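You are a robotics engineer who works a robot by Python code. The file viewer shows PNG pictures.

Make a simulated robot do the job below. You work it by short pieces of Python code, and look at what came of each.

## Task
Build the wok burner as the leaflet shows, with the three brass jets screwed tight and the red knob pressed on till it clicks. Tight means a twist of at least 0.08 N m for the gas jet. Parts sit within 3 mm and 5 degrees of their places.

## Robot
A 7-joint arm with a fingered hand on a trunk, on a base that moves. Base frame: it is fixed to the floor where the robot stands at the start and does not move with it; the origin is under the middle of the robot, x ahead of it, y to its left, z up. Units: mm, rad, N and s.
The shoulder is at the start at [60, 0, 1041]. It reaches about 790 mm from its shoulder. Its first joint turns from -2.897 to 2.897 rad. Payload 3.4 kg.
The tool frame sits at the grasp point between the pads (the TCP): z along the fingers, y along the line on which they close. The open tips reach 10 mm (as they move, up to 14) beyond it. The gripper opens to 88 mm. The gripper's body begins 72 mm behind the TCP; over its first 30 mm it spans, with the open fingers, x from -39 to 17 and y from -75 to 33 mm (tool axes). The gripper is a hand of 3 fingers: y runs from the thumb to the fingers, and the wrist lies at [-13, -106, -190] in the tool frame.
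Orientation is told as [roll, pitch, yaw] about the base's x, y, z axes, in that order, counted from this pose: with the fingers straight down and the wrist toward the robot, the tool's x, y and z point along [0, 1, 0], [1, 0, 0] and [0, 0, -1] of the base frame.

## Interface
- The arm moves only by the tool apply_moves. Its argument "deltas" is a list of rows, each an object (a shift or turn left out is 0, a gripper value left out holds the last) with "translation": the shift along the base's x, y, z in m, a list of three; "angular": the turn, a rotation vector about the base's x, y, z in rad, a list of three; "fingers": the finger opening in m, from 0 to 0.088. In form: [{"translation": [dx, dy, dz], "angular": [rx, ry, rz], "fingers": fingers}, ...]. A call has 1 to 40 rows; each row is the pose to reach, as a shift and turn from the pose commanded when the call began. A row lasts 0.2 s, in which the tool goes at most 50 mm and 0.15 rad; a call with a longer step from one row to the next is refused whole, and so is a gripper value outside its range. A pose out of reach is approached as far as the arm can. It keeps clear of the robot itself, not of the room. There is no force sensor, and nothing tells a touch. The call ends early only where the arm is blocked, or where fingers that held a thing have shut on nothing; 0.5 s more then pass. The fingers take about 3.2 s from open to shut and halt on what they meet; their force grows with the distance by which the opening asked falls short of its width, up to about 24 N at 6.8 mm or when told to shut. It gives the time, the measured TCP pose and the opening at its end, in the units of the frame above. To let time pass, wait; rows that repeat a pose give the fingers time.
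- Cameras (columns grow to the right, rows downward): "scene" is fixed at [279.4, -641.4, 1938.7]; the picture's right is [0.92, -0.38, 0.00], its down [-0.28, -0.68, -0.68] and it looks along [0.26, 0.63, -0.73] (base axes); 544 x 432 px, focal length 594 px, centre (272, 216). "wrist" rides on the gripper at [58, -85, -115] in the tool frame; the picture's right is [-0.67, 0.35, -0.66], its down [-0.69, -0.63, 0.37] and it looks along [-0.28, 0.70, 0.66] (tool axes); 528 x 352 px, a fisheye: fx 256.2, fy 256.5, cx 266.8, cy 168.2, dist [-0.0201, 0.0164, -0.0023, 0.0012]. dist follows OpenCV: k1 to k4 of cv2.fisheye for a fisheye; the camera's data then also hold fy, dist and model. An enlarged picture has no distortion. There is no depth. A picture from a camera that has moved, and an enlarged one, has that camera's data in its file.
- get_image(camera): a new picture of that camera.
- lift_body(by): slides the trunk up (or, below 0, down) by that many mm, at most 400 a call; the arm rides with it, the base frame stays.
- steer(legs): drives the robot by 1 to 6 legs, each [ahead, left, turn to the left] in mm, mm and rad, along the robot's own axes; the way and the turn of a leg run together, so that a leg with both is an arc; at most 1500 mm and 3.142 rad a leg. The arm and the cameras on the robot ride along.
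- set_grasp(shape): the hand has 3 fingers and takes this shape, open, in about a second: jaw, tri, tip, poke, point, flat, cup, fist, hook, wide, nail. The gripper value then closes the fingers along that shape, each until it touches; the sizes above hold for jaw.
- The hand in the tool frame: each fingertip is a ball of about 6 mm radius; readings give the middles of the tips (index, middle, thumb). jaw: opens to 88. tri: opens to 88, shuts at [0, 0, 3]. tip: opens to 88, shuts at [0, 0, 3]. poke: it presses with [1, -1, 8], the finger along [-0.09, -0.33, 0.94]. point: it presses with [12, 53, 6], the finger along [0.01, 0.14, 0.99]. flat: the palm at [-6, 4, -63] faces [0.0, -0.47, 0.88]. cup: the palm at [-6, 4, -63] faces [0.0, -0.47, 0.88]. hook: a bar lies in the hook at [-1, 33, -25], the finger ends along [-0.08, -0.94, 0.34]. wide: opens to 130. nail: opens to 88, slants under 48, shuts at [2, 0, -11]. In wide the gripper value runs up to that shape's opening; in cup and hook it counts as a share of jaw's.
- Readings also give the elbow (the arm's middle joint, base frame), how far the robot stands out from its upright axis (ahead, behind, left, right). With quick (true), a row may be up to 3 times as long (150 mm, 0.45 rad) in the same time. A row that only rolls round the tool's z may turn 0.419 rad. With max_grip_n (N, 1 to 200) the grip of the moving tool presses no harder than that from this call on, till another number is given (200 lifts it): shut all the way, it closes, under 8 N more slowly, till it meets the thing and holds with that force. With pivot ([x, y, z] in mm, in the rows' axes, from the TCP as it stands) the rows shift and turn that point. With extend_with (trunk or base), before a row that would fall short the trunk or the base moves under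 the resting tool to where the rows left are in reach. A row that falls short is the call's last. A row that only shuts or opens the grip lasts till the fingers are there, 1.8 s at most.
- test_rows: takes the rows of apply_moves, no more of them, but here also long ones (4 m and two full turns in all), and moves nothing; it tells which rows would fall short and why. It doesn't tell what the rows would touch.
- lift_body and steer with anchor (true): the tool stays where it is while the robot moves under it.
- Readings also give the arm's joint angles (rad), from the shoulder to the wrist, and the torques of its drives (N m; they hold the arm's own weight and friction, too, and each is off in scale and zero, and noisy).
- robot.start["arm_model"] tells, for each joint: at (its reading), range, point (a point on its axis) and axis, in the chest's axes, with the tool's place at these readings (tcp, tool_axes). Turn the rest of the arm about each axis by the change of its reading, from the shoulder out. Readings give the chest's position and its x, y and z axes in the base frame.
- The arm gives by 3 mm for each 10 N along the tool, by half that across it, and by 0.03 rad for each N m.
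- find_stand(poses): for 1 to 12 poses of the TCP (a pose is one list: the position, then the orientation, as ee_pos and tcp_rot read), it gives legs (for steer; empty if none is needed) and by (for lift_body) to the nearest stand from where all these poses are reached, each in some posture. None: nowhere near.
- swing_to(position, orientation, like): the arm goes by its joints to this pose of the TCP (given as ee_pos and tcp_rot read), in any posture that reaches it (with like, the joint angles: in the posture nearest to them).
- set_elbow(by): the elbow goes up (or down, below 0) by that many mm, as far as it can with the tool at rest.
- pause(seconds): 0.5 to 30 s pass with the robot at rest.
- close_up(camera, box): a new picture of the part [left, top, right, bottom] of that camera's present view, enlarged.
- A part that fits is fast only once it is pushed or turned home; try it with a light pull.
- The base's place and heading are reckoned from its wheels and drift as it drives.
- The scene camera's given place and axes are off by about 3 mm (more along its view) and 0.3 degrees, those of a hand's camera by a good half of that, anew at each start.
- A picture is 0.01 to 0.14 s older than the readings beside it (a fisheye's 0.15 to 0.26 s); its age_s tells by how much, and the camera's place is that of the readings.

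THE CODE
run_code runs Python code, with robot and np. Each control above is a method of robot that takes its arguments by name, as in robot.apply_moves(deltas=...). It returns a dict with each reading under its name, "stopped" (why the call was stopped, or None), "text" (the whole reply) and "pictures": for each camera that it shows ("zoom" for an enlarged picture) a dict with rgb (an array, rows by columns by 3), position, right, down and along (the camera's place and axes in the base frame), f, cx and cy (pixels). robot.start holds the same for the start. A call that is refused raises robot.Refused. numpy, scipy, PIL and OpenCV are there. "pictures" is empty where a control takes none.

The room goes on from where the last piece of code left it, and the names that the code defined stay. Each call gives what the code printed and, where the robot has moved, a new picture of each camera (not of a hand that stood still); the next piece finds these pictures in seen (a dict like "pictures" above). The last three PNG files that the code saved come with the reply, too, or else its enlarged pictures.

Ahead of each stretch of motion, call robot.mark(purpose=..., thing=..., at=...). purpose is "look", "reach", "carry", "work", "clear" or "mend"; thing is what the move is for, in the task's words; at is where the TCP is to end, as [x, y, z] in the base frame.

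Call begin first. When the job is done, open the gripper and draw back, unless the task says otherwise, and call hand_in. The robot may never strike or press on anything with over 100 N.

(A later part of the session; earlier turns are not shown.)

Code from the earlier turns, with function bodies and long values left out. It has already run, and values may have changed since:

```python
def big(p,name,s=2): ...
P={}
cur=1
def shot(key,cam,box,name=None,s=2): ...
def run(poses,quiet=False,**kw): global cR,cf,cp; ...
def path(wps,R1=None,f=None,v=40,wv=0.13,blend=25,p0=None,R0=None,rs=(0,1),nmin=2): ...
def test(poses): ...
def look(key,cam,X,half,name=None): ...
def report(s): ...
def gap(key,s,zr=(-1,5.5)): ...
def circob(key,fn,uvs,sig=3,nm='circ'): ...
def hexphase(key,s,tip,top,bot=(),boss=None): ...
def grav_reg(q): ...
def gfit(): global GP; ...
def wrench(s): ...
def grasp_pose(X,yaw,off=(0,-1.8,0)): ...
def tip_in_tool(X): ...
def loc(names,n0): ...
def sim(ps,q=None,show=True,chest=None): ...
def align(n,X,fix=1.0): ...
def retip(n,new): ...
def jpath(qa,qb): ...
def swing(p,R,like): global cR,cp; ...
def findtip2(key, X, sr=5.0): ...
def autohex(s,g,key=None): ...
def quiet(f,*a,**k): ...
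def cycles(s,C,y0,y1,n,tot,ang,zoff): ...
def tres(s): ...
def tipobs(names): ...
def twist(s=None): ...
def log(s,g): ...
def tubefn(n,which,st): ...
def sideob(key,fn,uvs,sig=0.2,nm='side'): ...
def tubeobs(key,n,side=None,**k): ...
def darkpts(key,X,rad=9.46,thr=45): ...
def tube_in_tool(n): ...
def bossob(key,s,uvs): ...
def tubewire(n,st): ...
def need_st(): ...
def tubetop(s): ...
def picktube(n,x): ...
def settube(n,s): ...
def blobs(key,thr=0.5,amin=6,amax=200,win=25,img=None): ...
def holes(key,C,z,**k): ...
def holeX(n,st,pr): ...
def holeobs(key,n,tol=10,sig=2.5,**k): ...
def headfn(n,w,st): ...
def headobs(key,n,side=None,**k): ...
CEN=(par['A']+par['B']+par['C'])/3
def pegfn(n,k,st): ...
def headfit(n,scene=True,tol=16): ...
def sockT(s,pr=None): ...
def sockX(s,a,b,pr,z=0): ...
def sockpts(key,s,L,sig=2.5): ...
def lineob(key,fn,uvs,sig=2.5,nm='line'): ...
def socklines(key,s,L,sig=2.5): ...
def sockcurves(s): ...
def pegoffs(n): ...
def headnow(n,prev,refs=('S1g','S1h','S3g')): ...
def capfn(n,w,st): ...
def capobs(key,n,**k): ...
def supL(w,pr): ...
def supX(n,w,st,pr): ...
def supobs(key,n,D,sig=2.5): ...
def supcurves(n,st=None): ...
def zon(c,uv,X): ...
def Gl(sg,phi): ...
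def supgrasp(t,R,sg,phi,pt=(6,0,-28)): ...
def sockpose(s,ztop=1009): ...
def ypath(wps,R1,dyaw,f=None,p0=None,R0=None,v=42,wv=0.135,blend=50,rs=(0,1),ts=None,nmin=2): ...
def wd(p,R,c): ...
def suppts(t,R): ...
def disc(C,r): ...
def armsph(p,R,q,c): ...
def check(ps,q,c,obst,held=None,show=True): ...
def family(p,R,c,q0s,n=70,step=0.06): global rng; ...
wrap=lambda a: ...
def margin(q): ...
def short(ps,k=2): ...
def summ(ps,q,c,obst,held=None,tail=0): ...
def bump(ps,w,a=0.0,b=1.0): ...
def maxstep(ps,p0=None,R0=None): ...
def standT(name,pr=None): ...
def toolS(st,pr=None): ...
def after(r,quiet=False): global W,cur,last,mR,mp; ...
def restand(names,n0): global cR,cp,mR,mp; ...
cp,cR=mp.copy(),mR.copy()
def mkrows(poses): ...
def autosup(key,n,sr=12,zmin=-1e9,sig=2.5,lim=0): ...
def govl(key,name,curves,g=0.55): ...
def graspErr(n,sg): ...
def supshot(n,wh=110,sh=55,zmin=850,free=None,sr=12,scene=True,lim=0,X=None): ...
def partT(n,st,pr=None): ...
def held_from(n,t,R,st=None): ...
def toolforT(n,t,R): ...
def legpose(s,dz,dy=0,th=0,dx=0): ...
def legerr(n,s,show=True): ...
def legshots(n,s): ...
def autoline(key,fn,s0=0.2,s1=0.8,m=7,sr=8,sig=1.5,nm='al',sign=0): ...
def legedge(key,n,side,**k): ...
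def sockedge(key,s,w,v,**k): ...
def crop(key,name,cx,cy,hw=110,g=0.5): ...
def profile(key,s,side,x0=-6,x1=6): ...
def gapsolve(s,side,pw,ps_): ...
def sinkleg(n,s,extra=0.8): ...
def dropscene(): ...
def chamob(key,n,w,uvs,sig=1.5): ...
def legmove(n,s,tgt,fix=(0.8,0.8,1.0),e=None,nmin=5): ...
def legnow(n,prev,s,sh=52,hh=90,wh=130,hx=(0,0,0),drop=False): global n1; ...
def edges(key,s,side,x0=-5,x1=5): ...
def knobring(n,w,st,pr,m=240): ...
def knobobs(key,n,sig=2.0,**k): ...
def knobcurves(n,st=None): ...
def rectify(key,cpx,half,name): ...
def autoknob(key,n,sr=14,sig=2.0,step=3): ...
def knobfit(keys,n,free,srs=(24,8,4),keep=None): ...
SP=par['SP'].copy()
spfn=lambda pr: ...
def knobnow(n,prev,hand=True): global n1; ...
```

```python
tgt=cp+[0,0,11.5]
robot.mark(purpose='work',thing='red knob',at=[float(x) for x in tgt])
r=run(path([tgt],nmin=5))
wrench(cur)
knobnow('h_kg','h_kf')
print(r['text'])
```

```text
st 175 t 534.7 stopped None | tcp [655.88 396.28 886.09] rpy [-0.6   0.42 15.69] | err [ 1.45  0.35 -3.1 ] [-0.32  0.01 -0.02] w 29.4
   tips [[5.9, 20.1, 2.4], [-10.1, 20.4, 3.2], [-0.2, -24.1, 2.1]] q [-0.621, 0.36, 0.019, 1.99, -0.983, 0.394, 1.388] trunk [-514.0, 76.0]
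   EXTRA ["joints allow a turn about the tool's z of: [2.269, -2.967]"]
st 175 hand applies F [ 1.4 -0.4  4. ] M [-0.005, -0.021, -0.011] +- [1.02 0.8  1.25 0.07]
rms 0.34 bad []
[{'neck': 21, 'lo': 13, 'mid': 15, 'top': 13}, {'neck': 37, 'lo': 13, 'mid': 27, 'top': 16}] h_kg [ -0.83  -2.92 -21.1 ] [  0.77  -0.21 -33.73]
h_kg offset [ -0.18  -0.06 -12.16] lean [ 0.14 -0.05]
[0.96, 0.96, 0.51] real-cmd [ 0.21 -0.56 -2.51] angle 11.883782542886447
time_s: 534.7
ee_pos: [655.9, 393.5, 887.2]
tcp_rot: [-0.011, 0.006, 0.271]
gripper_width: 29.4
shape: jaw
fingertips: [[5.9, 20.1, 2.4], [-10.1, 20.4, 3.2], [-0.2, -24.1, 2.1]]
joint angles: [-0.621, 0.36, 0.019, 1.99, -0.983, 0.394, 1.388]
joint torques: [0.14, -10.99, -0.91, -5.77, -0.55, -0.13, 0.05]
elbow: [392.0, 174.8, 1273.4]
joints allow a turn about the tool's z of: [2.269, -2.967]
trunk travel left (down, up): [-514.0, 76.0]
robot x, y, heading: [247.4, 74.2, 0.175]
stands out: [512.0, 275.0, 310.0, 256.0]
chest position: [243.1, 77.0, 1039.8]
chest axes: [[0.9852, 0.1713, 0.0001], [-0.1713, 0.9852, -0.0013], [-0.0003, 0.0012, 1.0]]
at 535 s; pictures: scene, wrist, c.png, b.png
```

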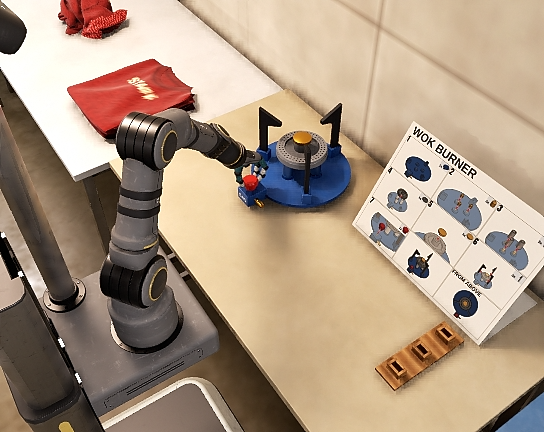

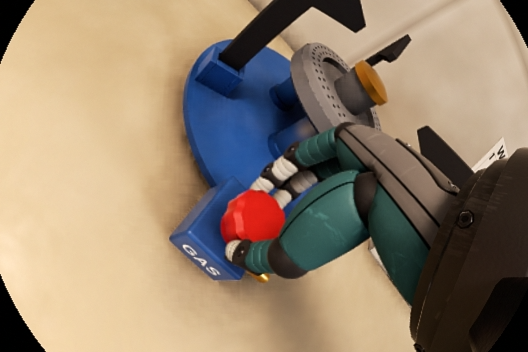

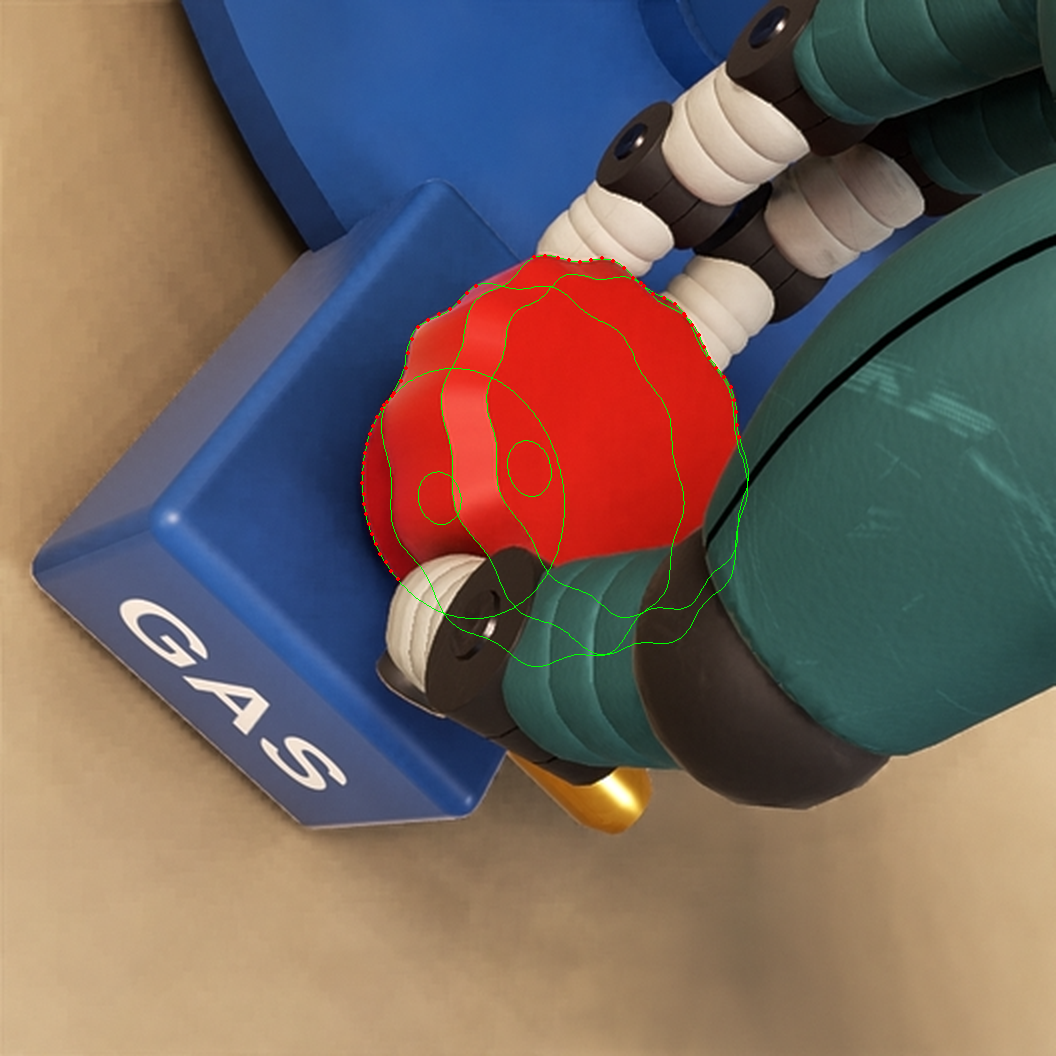

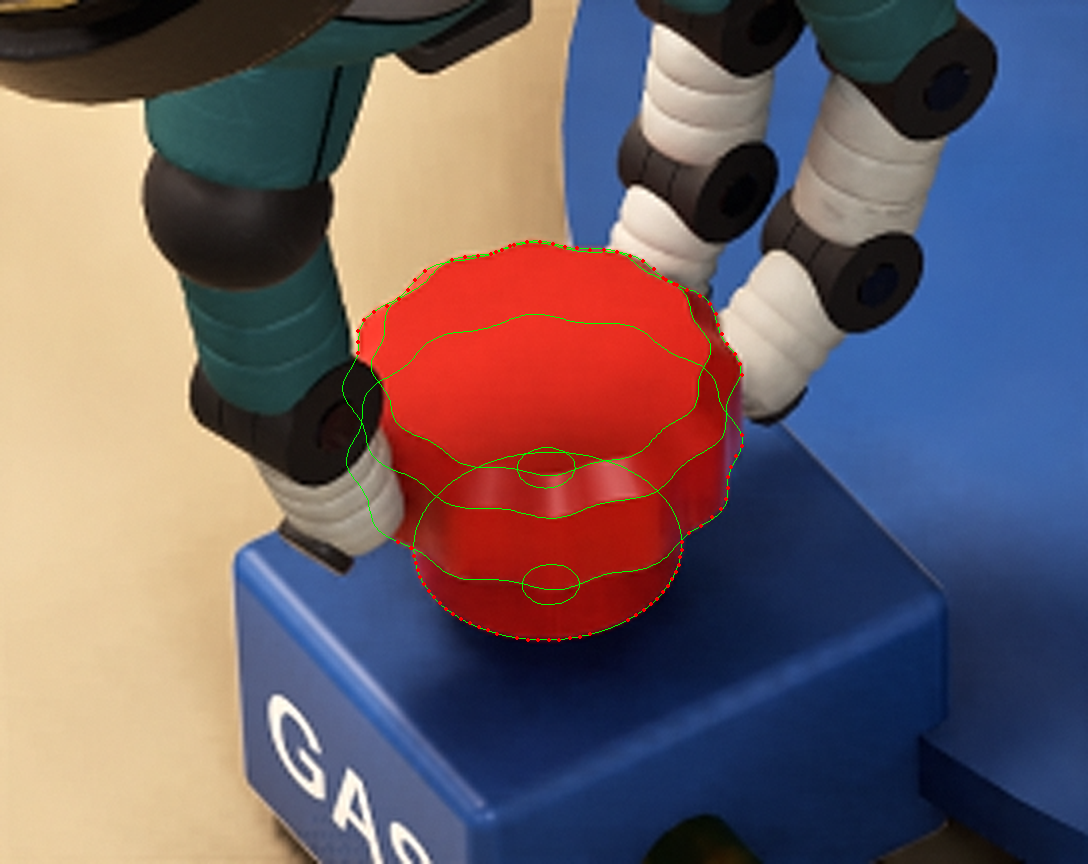

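```python
p0=cp+[0.3,0,-2.3]
end=np.array([590.,385.,1025.])
robot.mark(purpose='clear',thing='red knob',at=[float(x) for x in end])
ps=[(p0.copy(),cR.copy(),None),(p0.copy(),cR.copy(),58)]
ps+=path([p0+[0,0,60],end],f=58,p0=p0,v=30,blend=30)
print(len(ps)); test(ps)
```

```text
9
every row is in reach
fingertips at the last pose, as now bent (base frame): [[609.0, 393.0, 1022.0], [614.0, 378.0, 1022.0], [568.0, 376.0, 1023.0]]
at 535 s; pictures: scene, wrist
```

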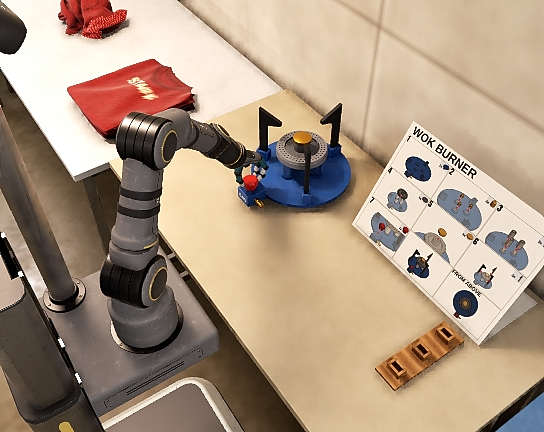

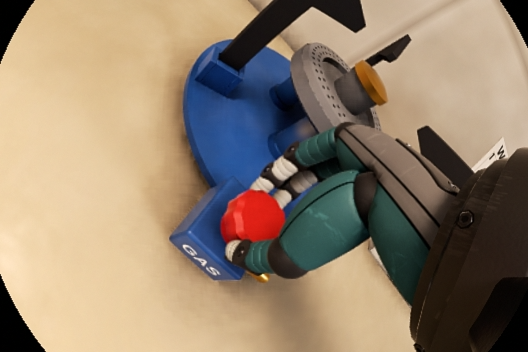

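```python
robot.mark(purpose='clear',thing='red knob',at=[float(x) for x in end])
r=run(ps)
k='s%d'%cur
look(k,'scene',CEN+[-15,0,60],66)
govl(k,'a.png',supcurves('Q1')+supcurves('Q2')+supcurves('Q3'),1)
look(k+'_k','scene',SP+[0,0,4],22,'b.png')
z=robot.close_up(camera='scene',box=[350,115,544,350])
from PIL import Image
Image.fromarray(z['pictures']['zoom']['rgb']).save('c.png')
```

```text
st 176 t 538.2 stopped None | tcp [ 589.31  380.25 1025.72] rpy [-0.54  0.36 15.84] | err [-0.69 -4.75  0.72] [-0.25 -0.03  0.12] w 59.8
   tips [[5.4, 35.4, 4.2], [-9.8, 34.5, 3.8], [-0.6, -36.4, 2.6]] q [-0.553, -0.075, 0.195, 2.028, -0.555, 0.738, 0.981] trunk [-514.0, 76.0]
   EXTRA ["joints allow a turn about the tool's z of: [1.92, -2.967]"]
at 538 s; pictures: scene, wrist, a.png, b.png, c.png
```

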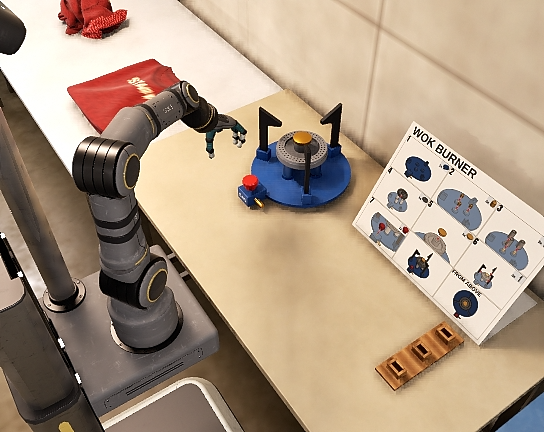

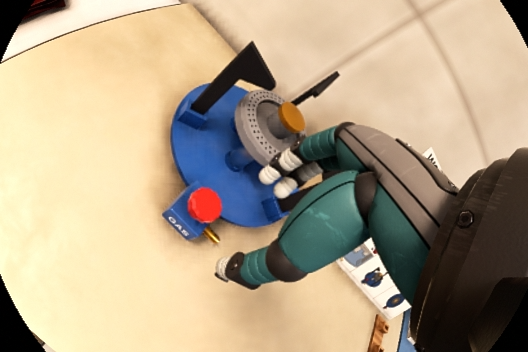

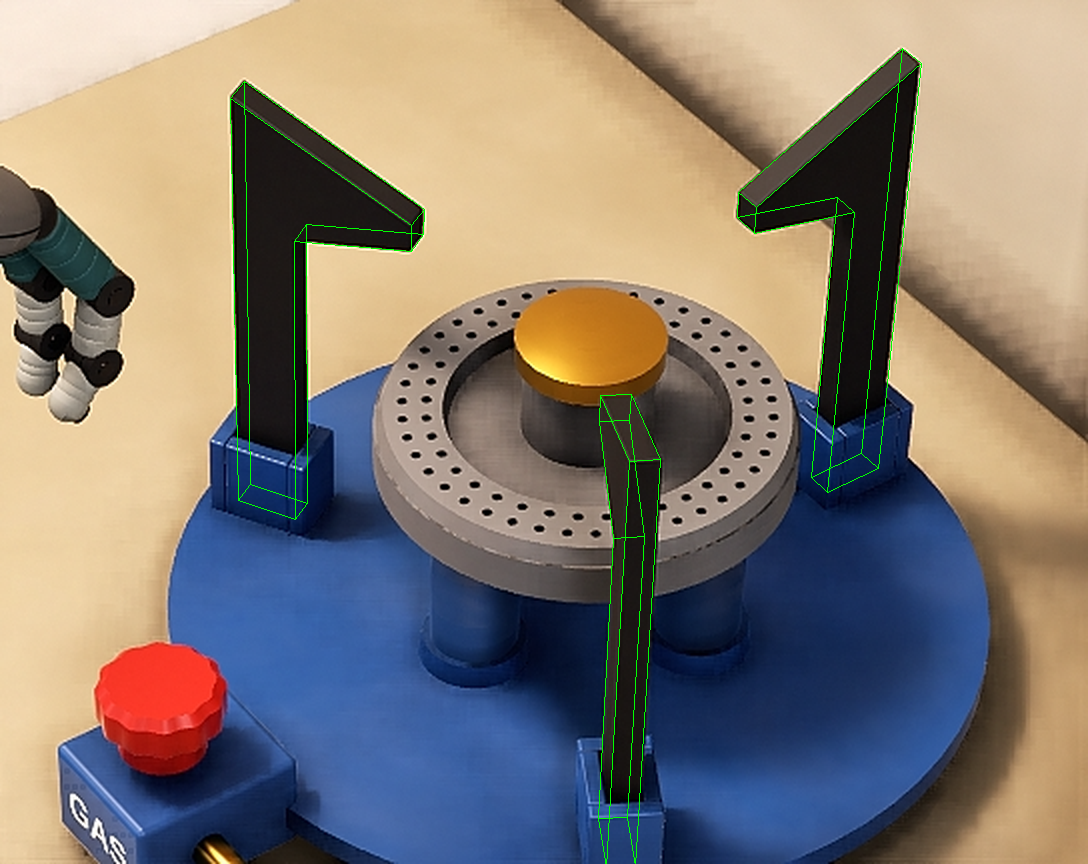

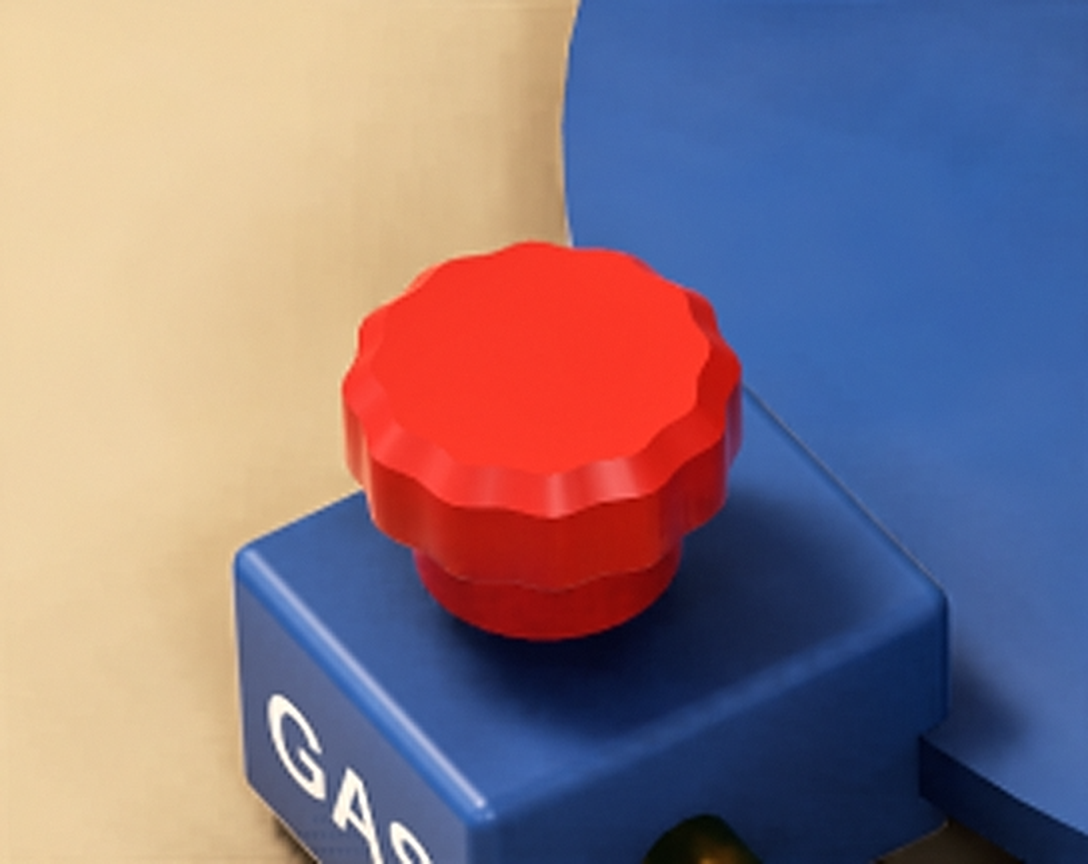

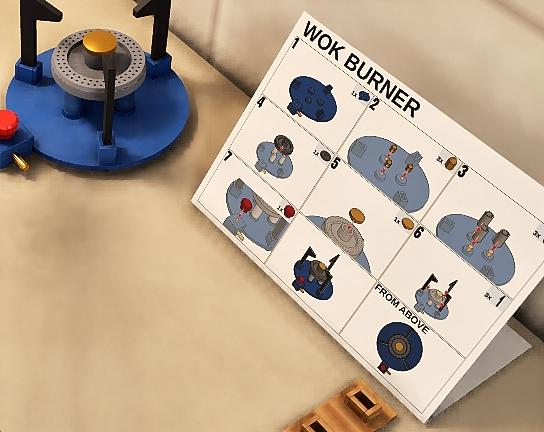

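```python
a=robot.start['pictures']['scene']['rgb'];b=robot.get_image(camera='scene')['pictures']['scene']['rgb']
im=np.hstack([a,b]);Image.fromarray(im).resize((im.shape[1]*3//2,im.shape[0]*3//2),Image.LANCZOS).save('a.png')
Image.fromarray(np.clip(np.abs(a.astype(int)-b.astype(int))*2,0,255).astype(np.uint8)).resize((1088,864)).save('b.png')
```

```text
at 538 s; pictures: a.png, b.png
```

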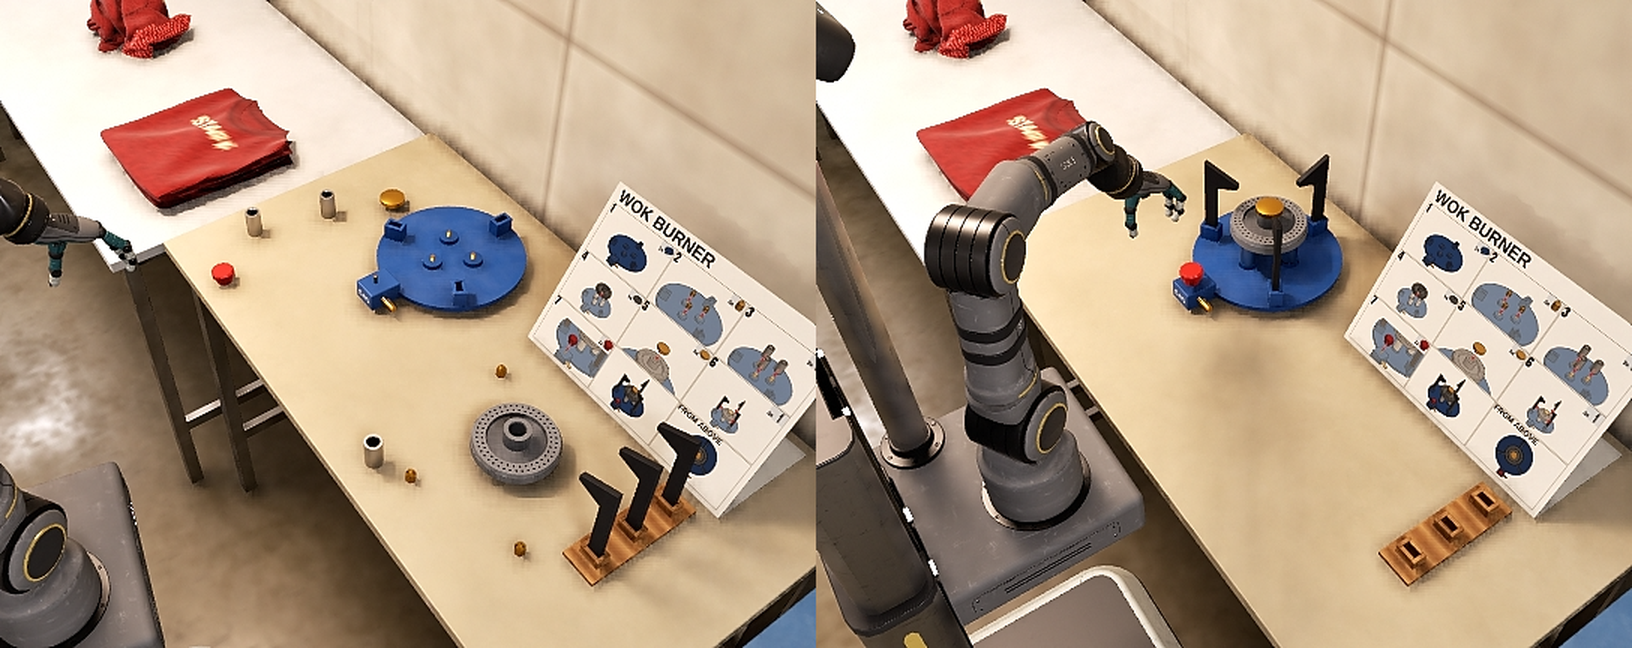

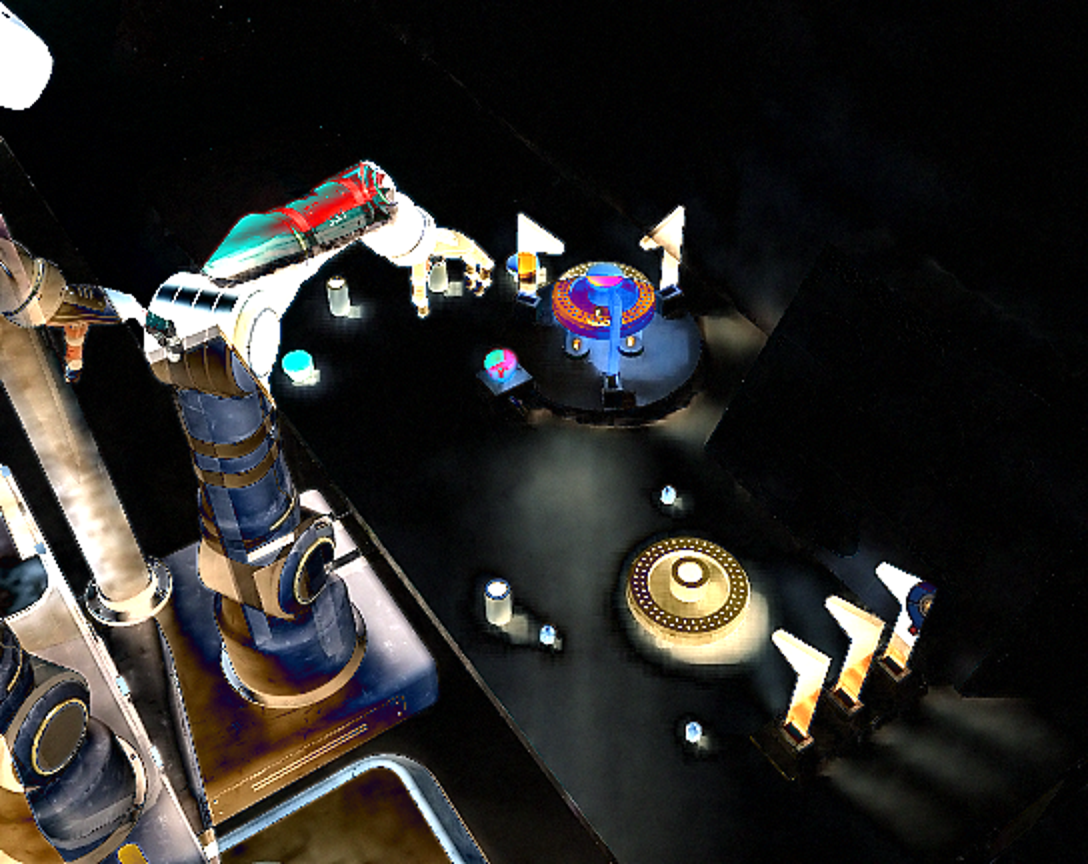

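Request:
hand_in()

```text
Handed in.
```

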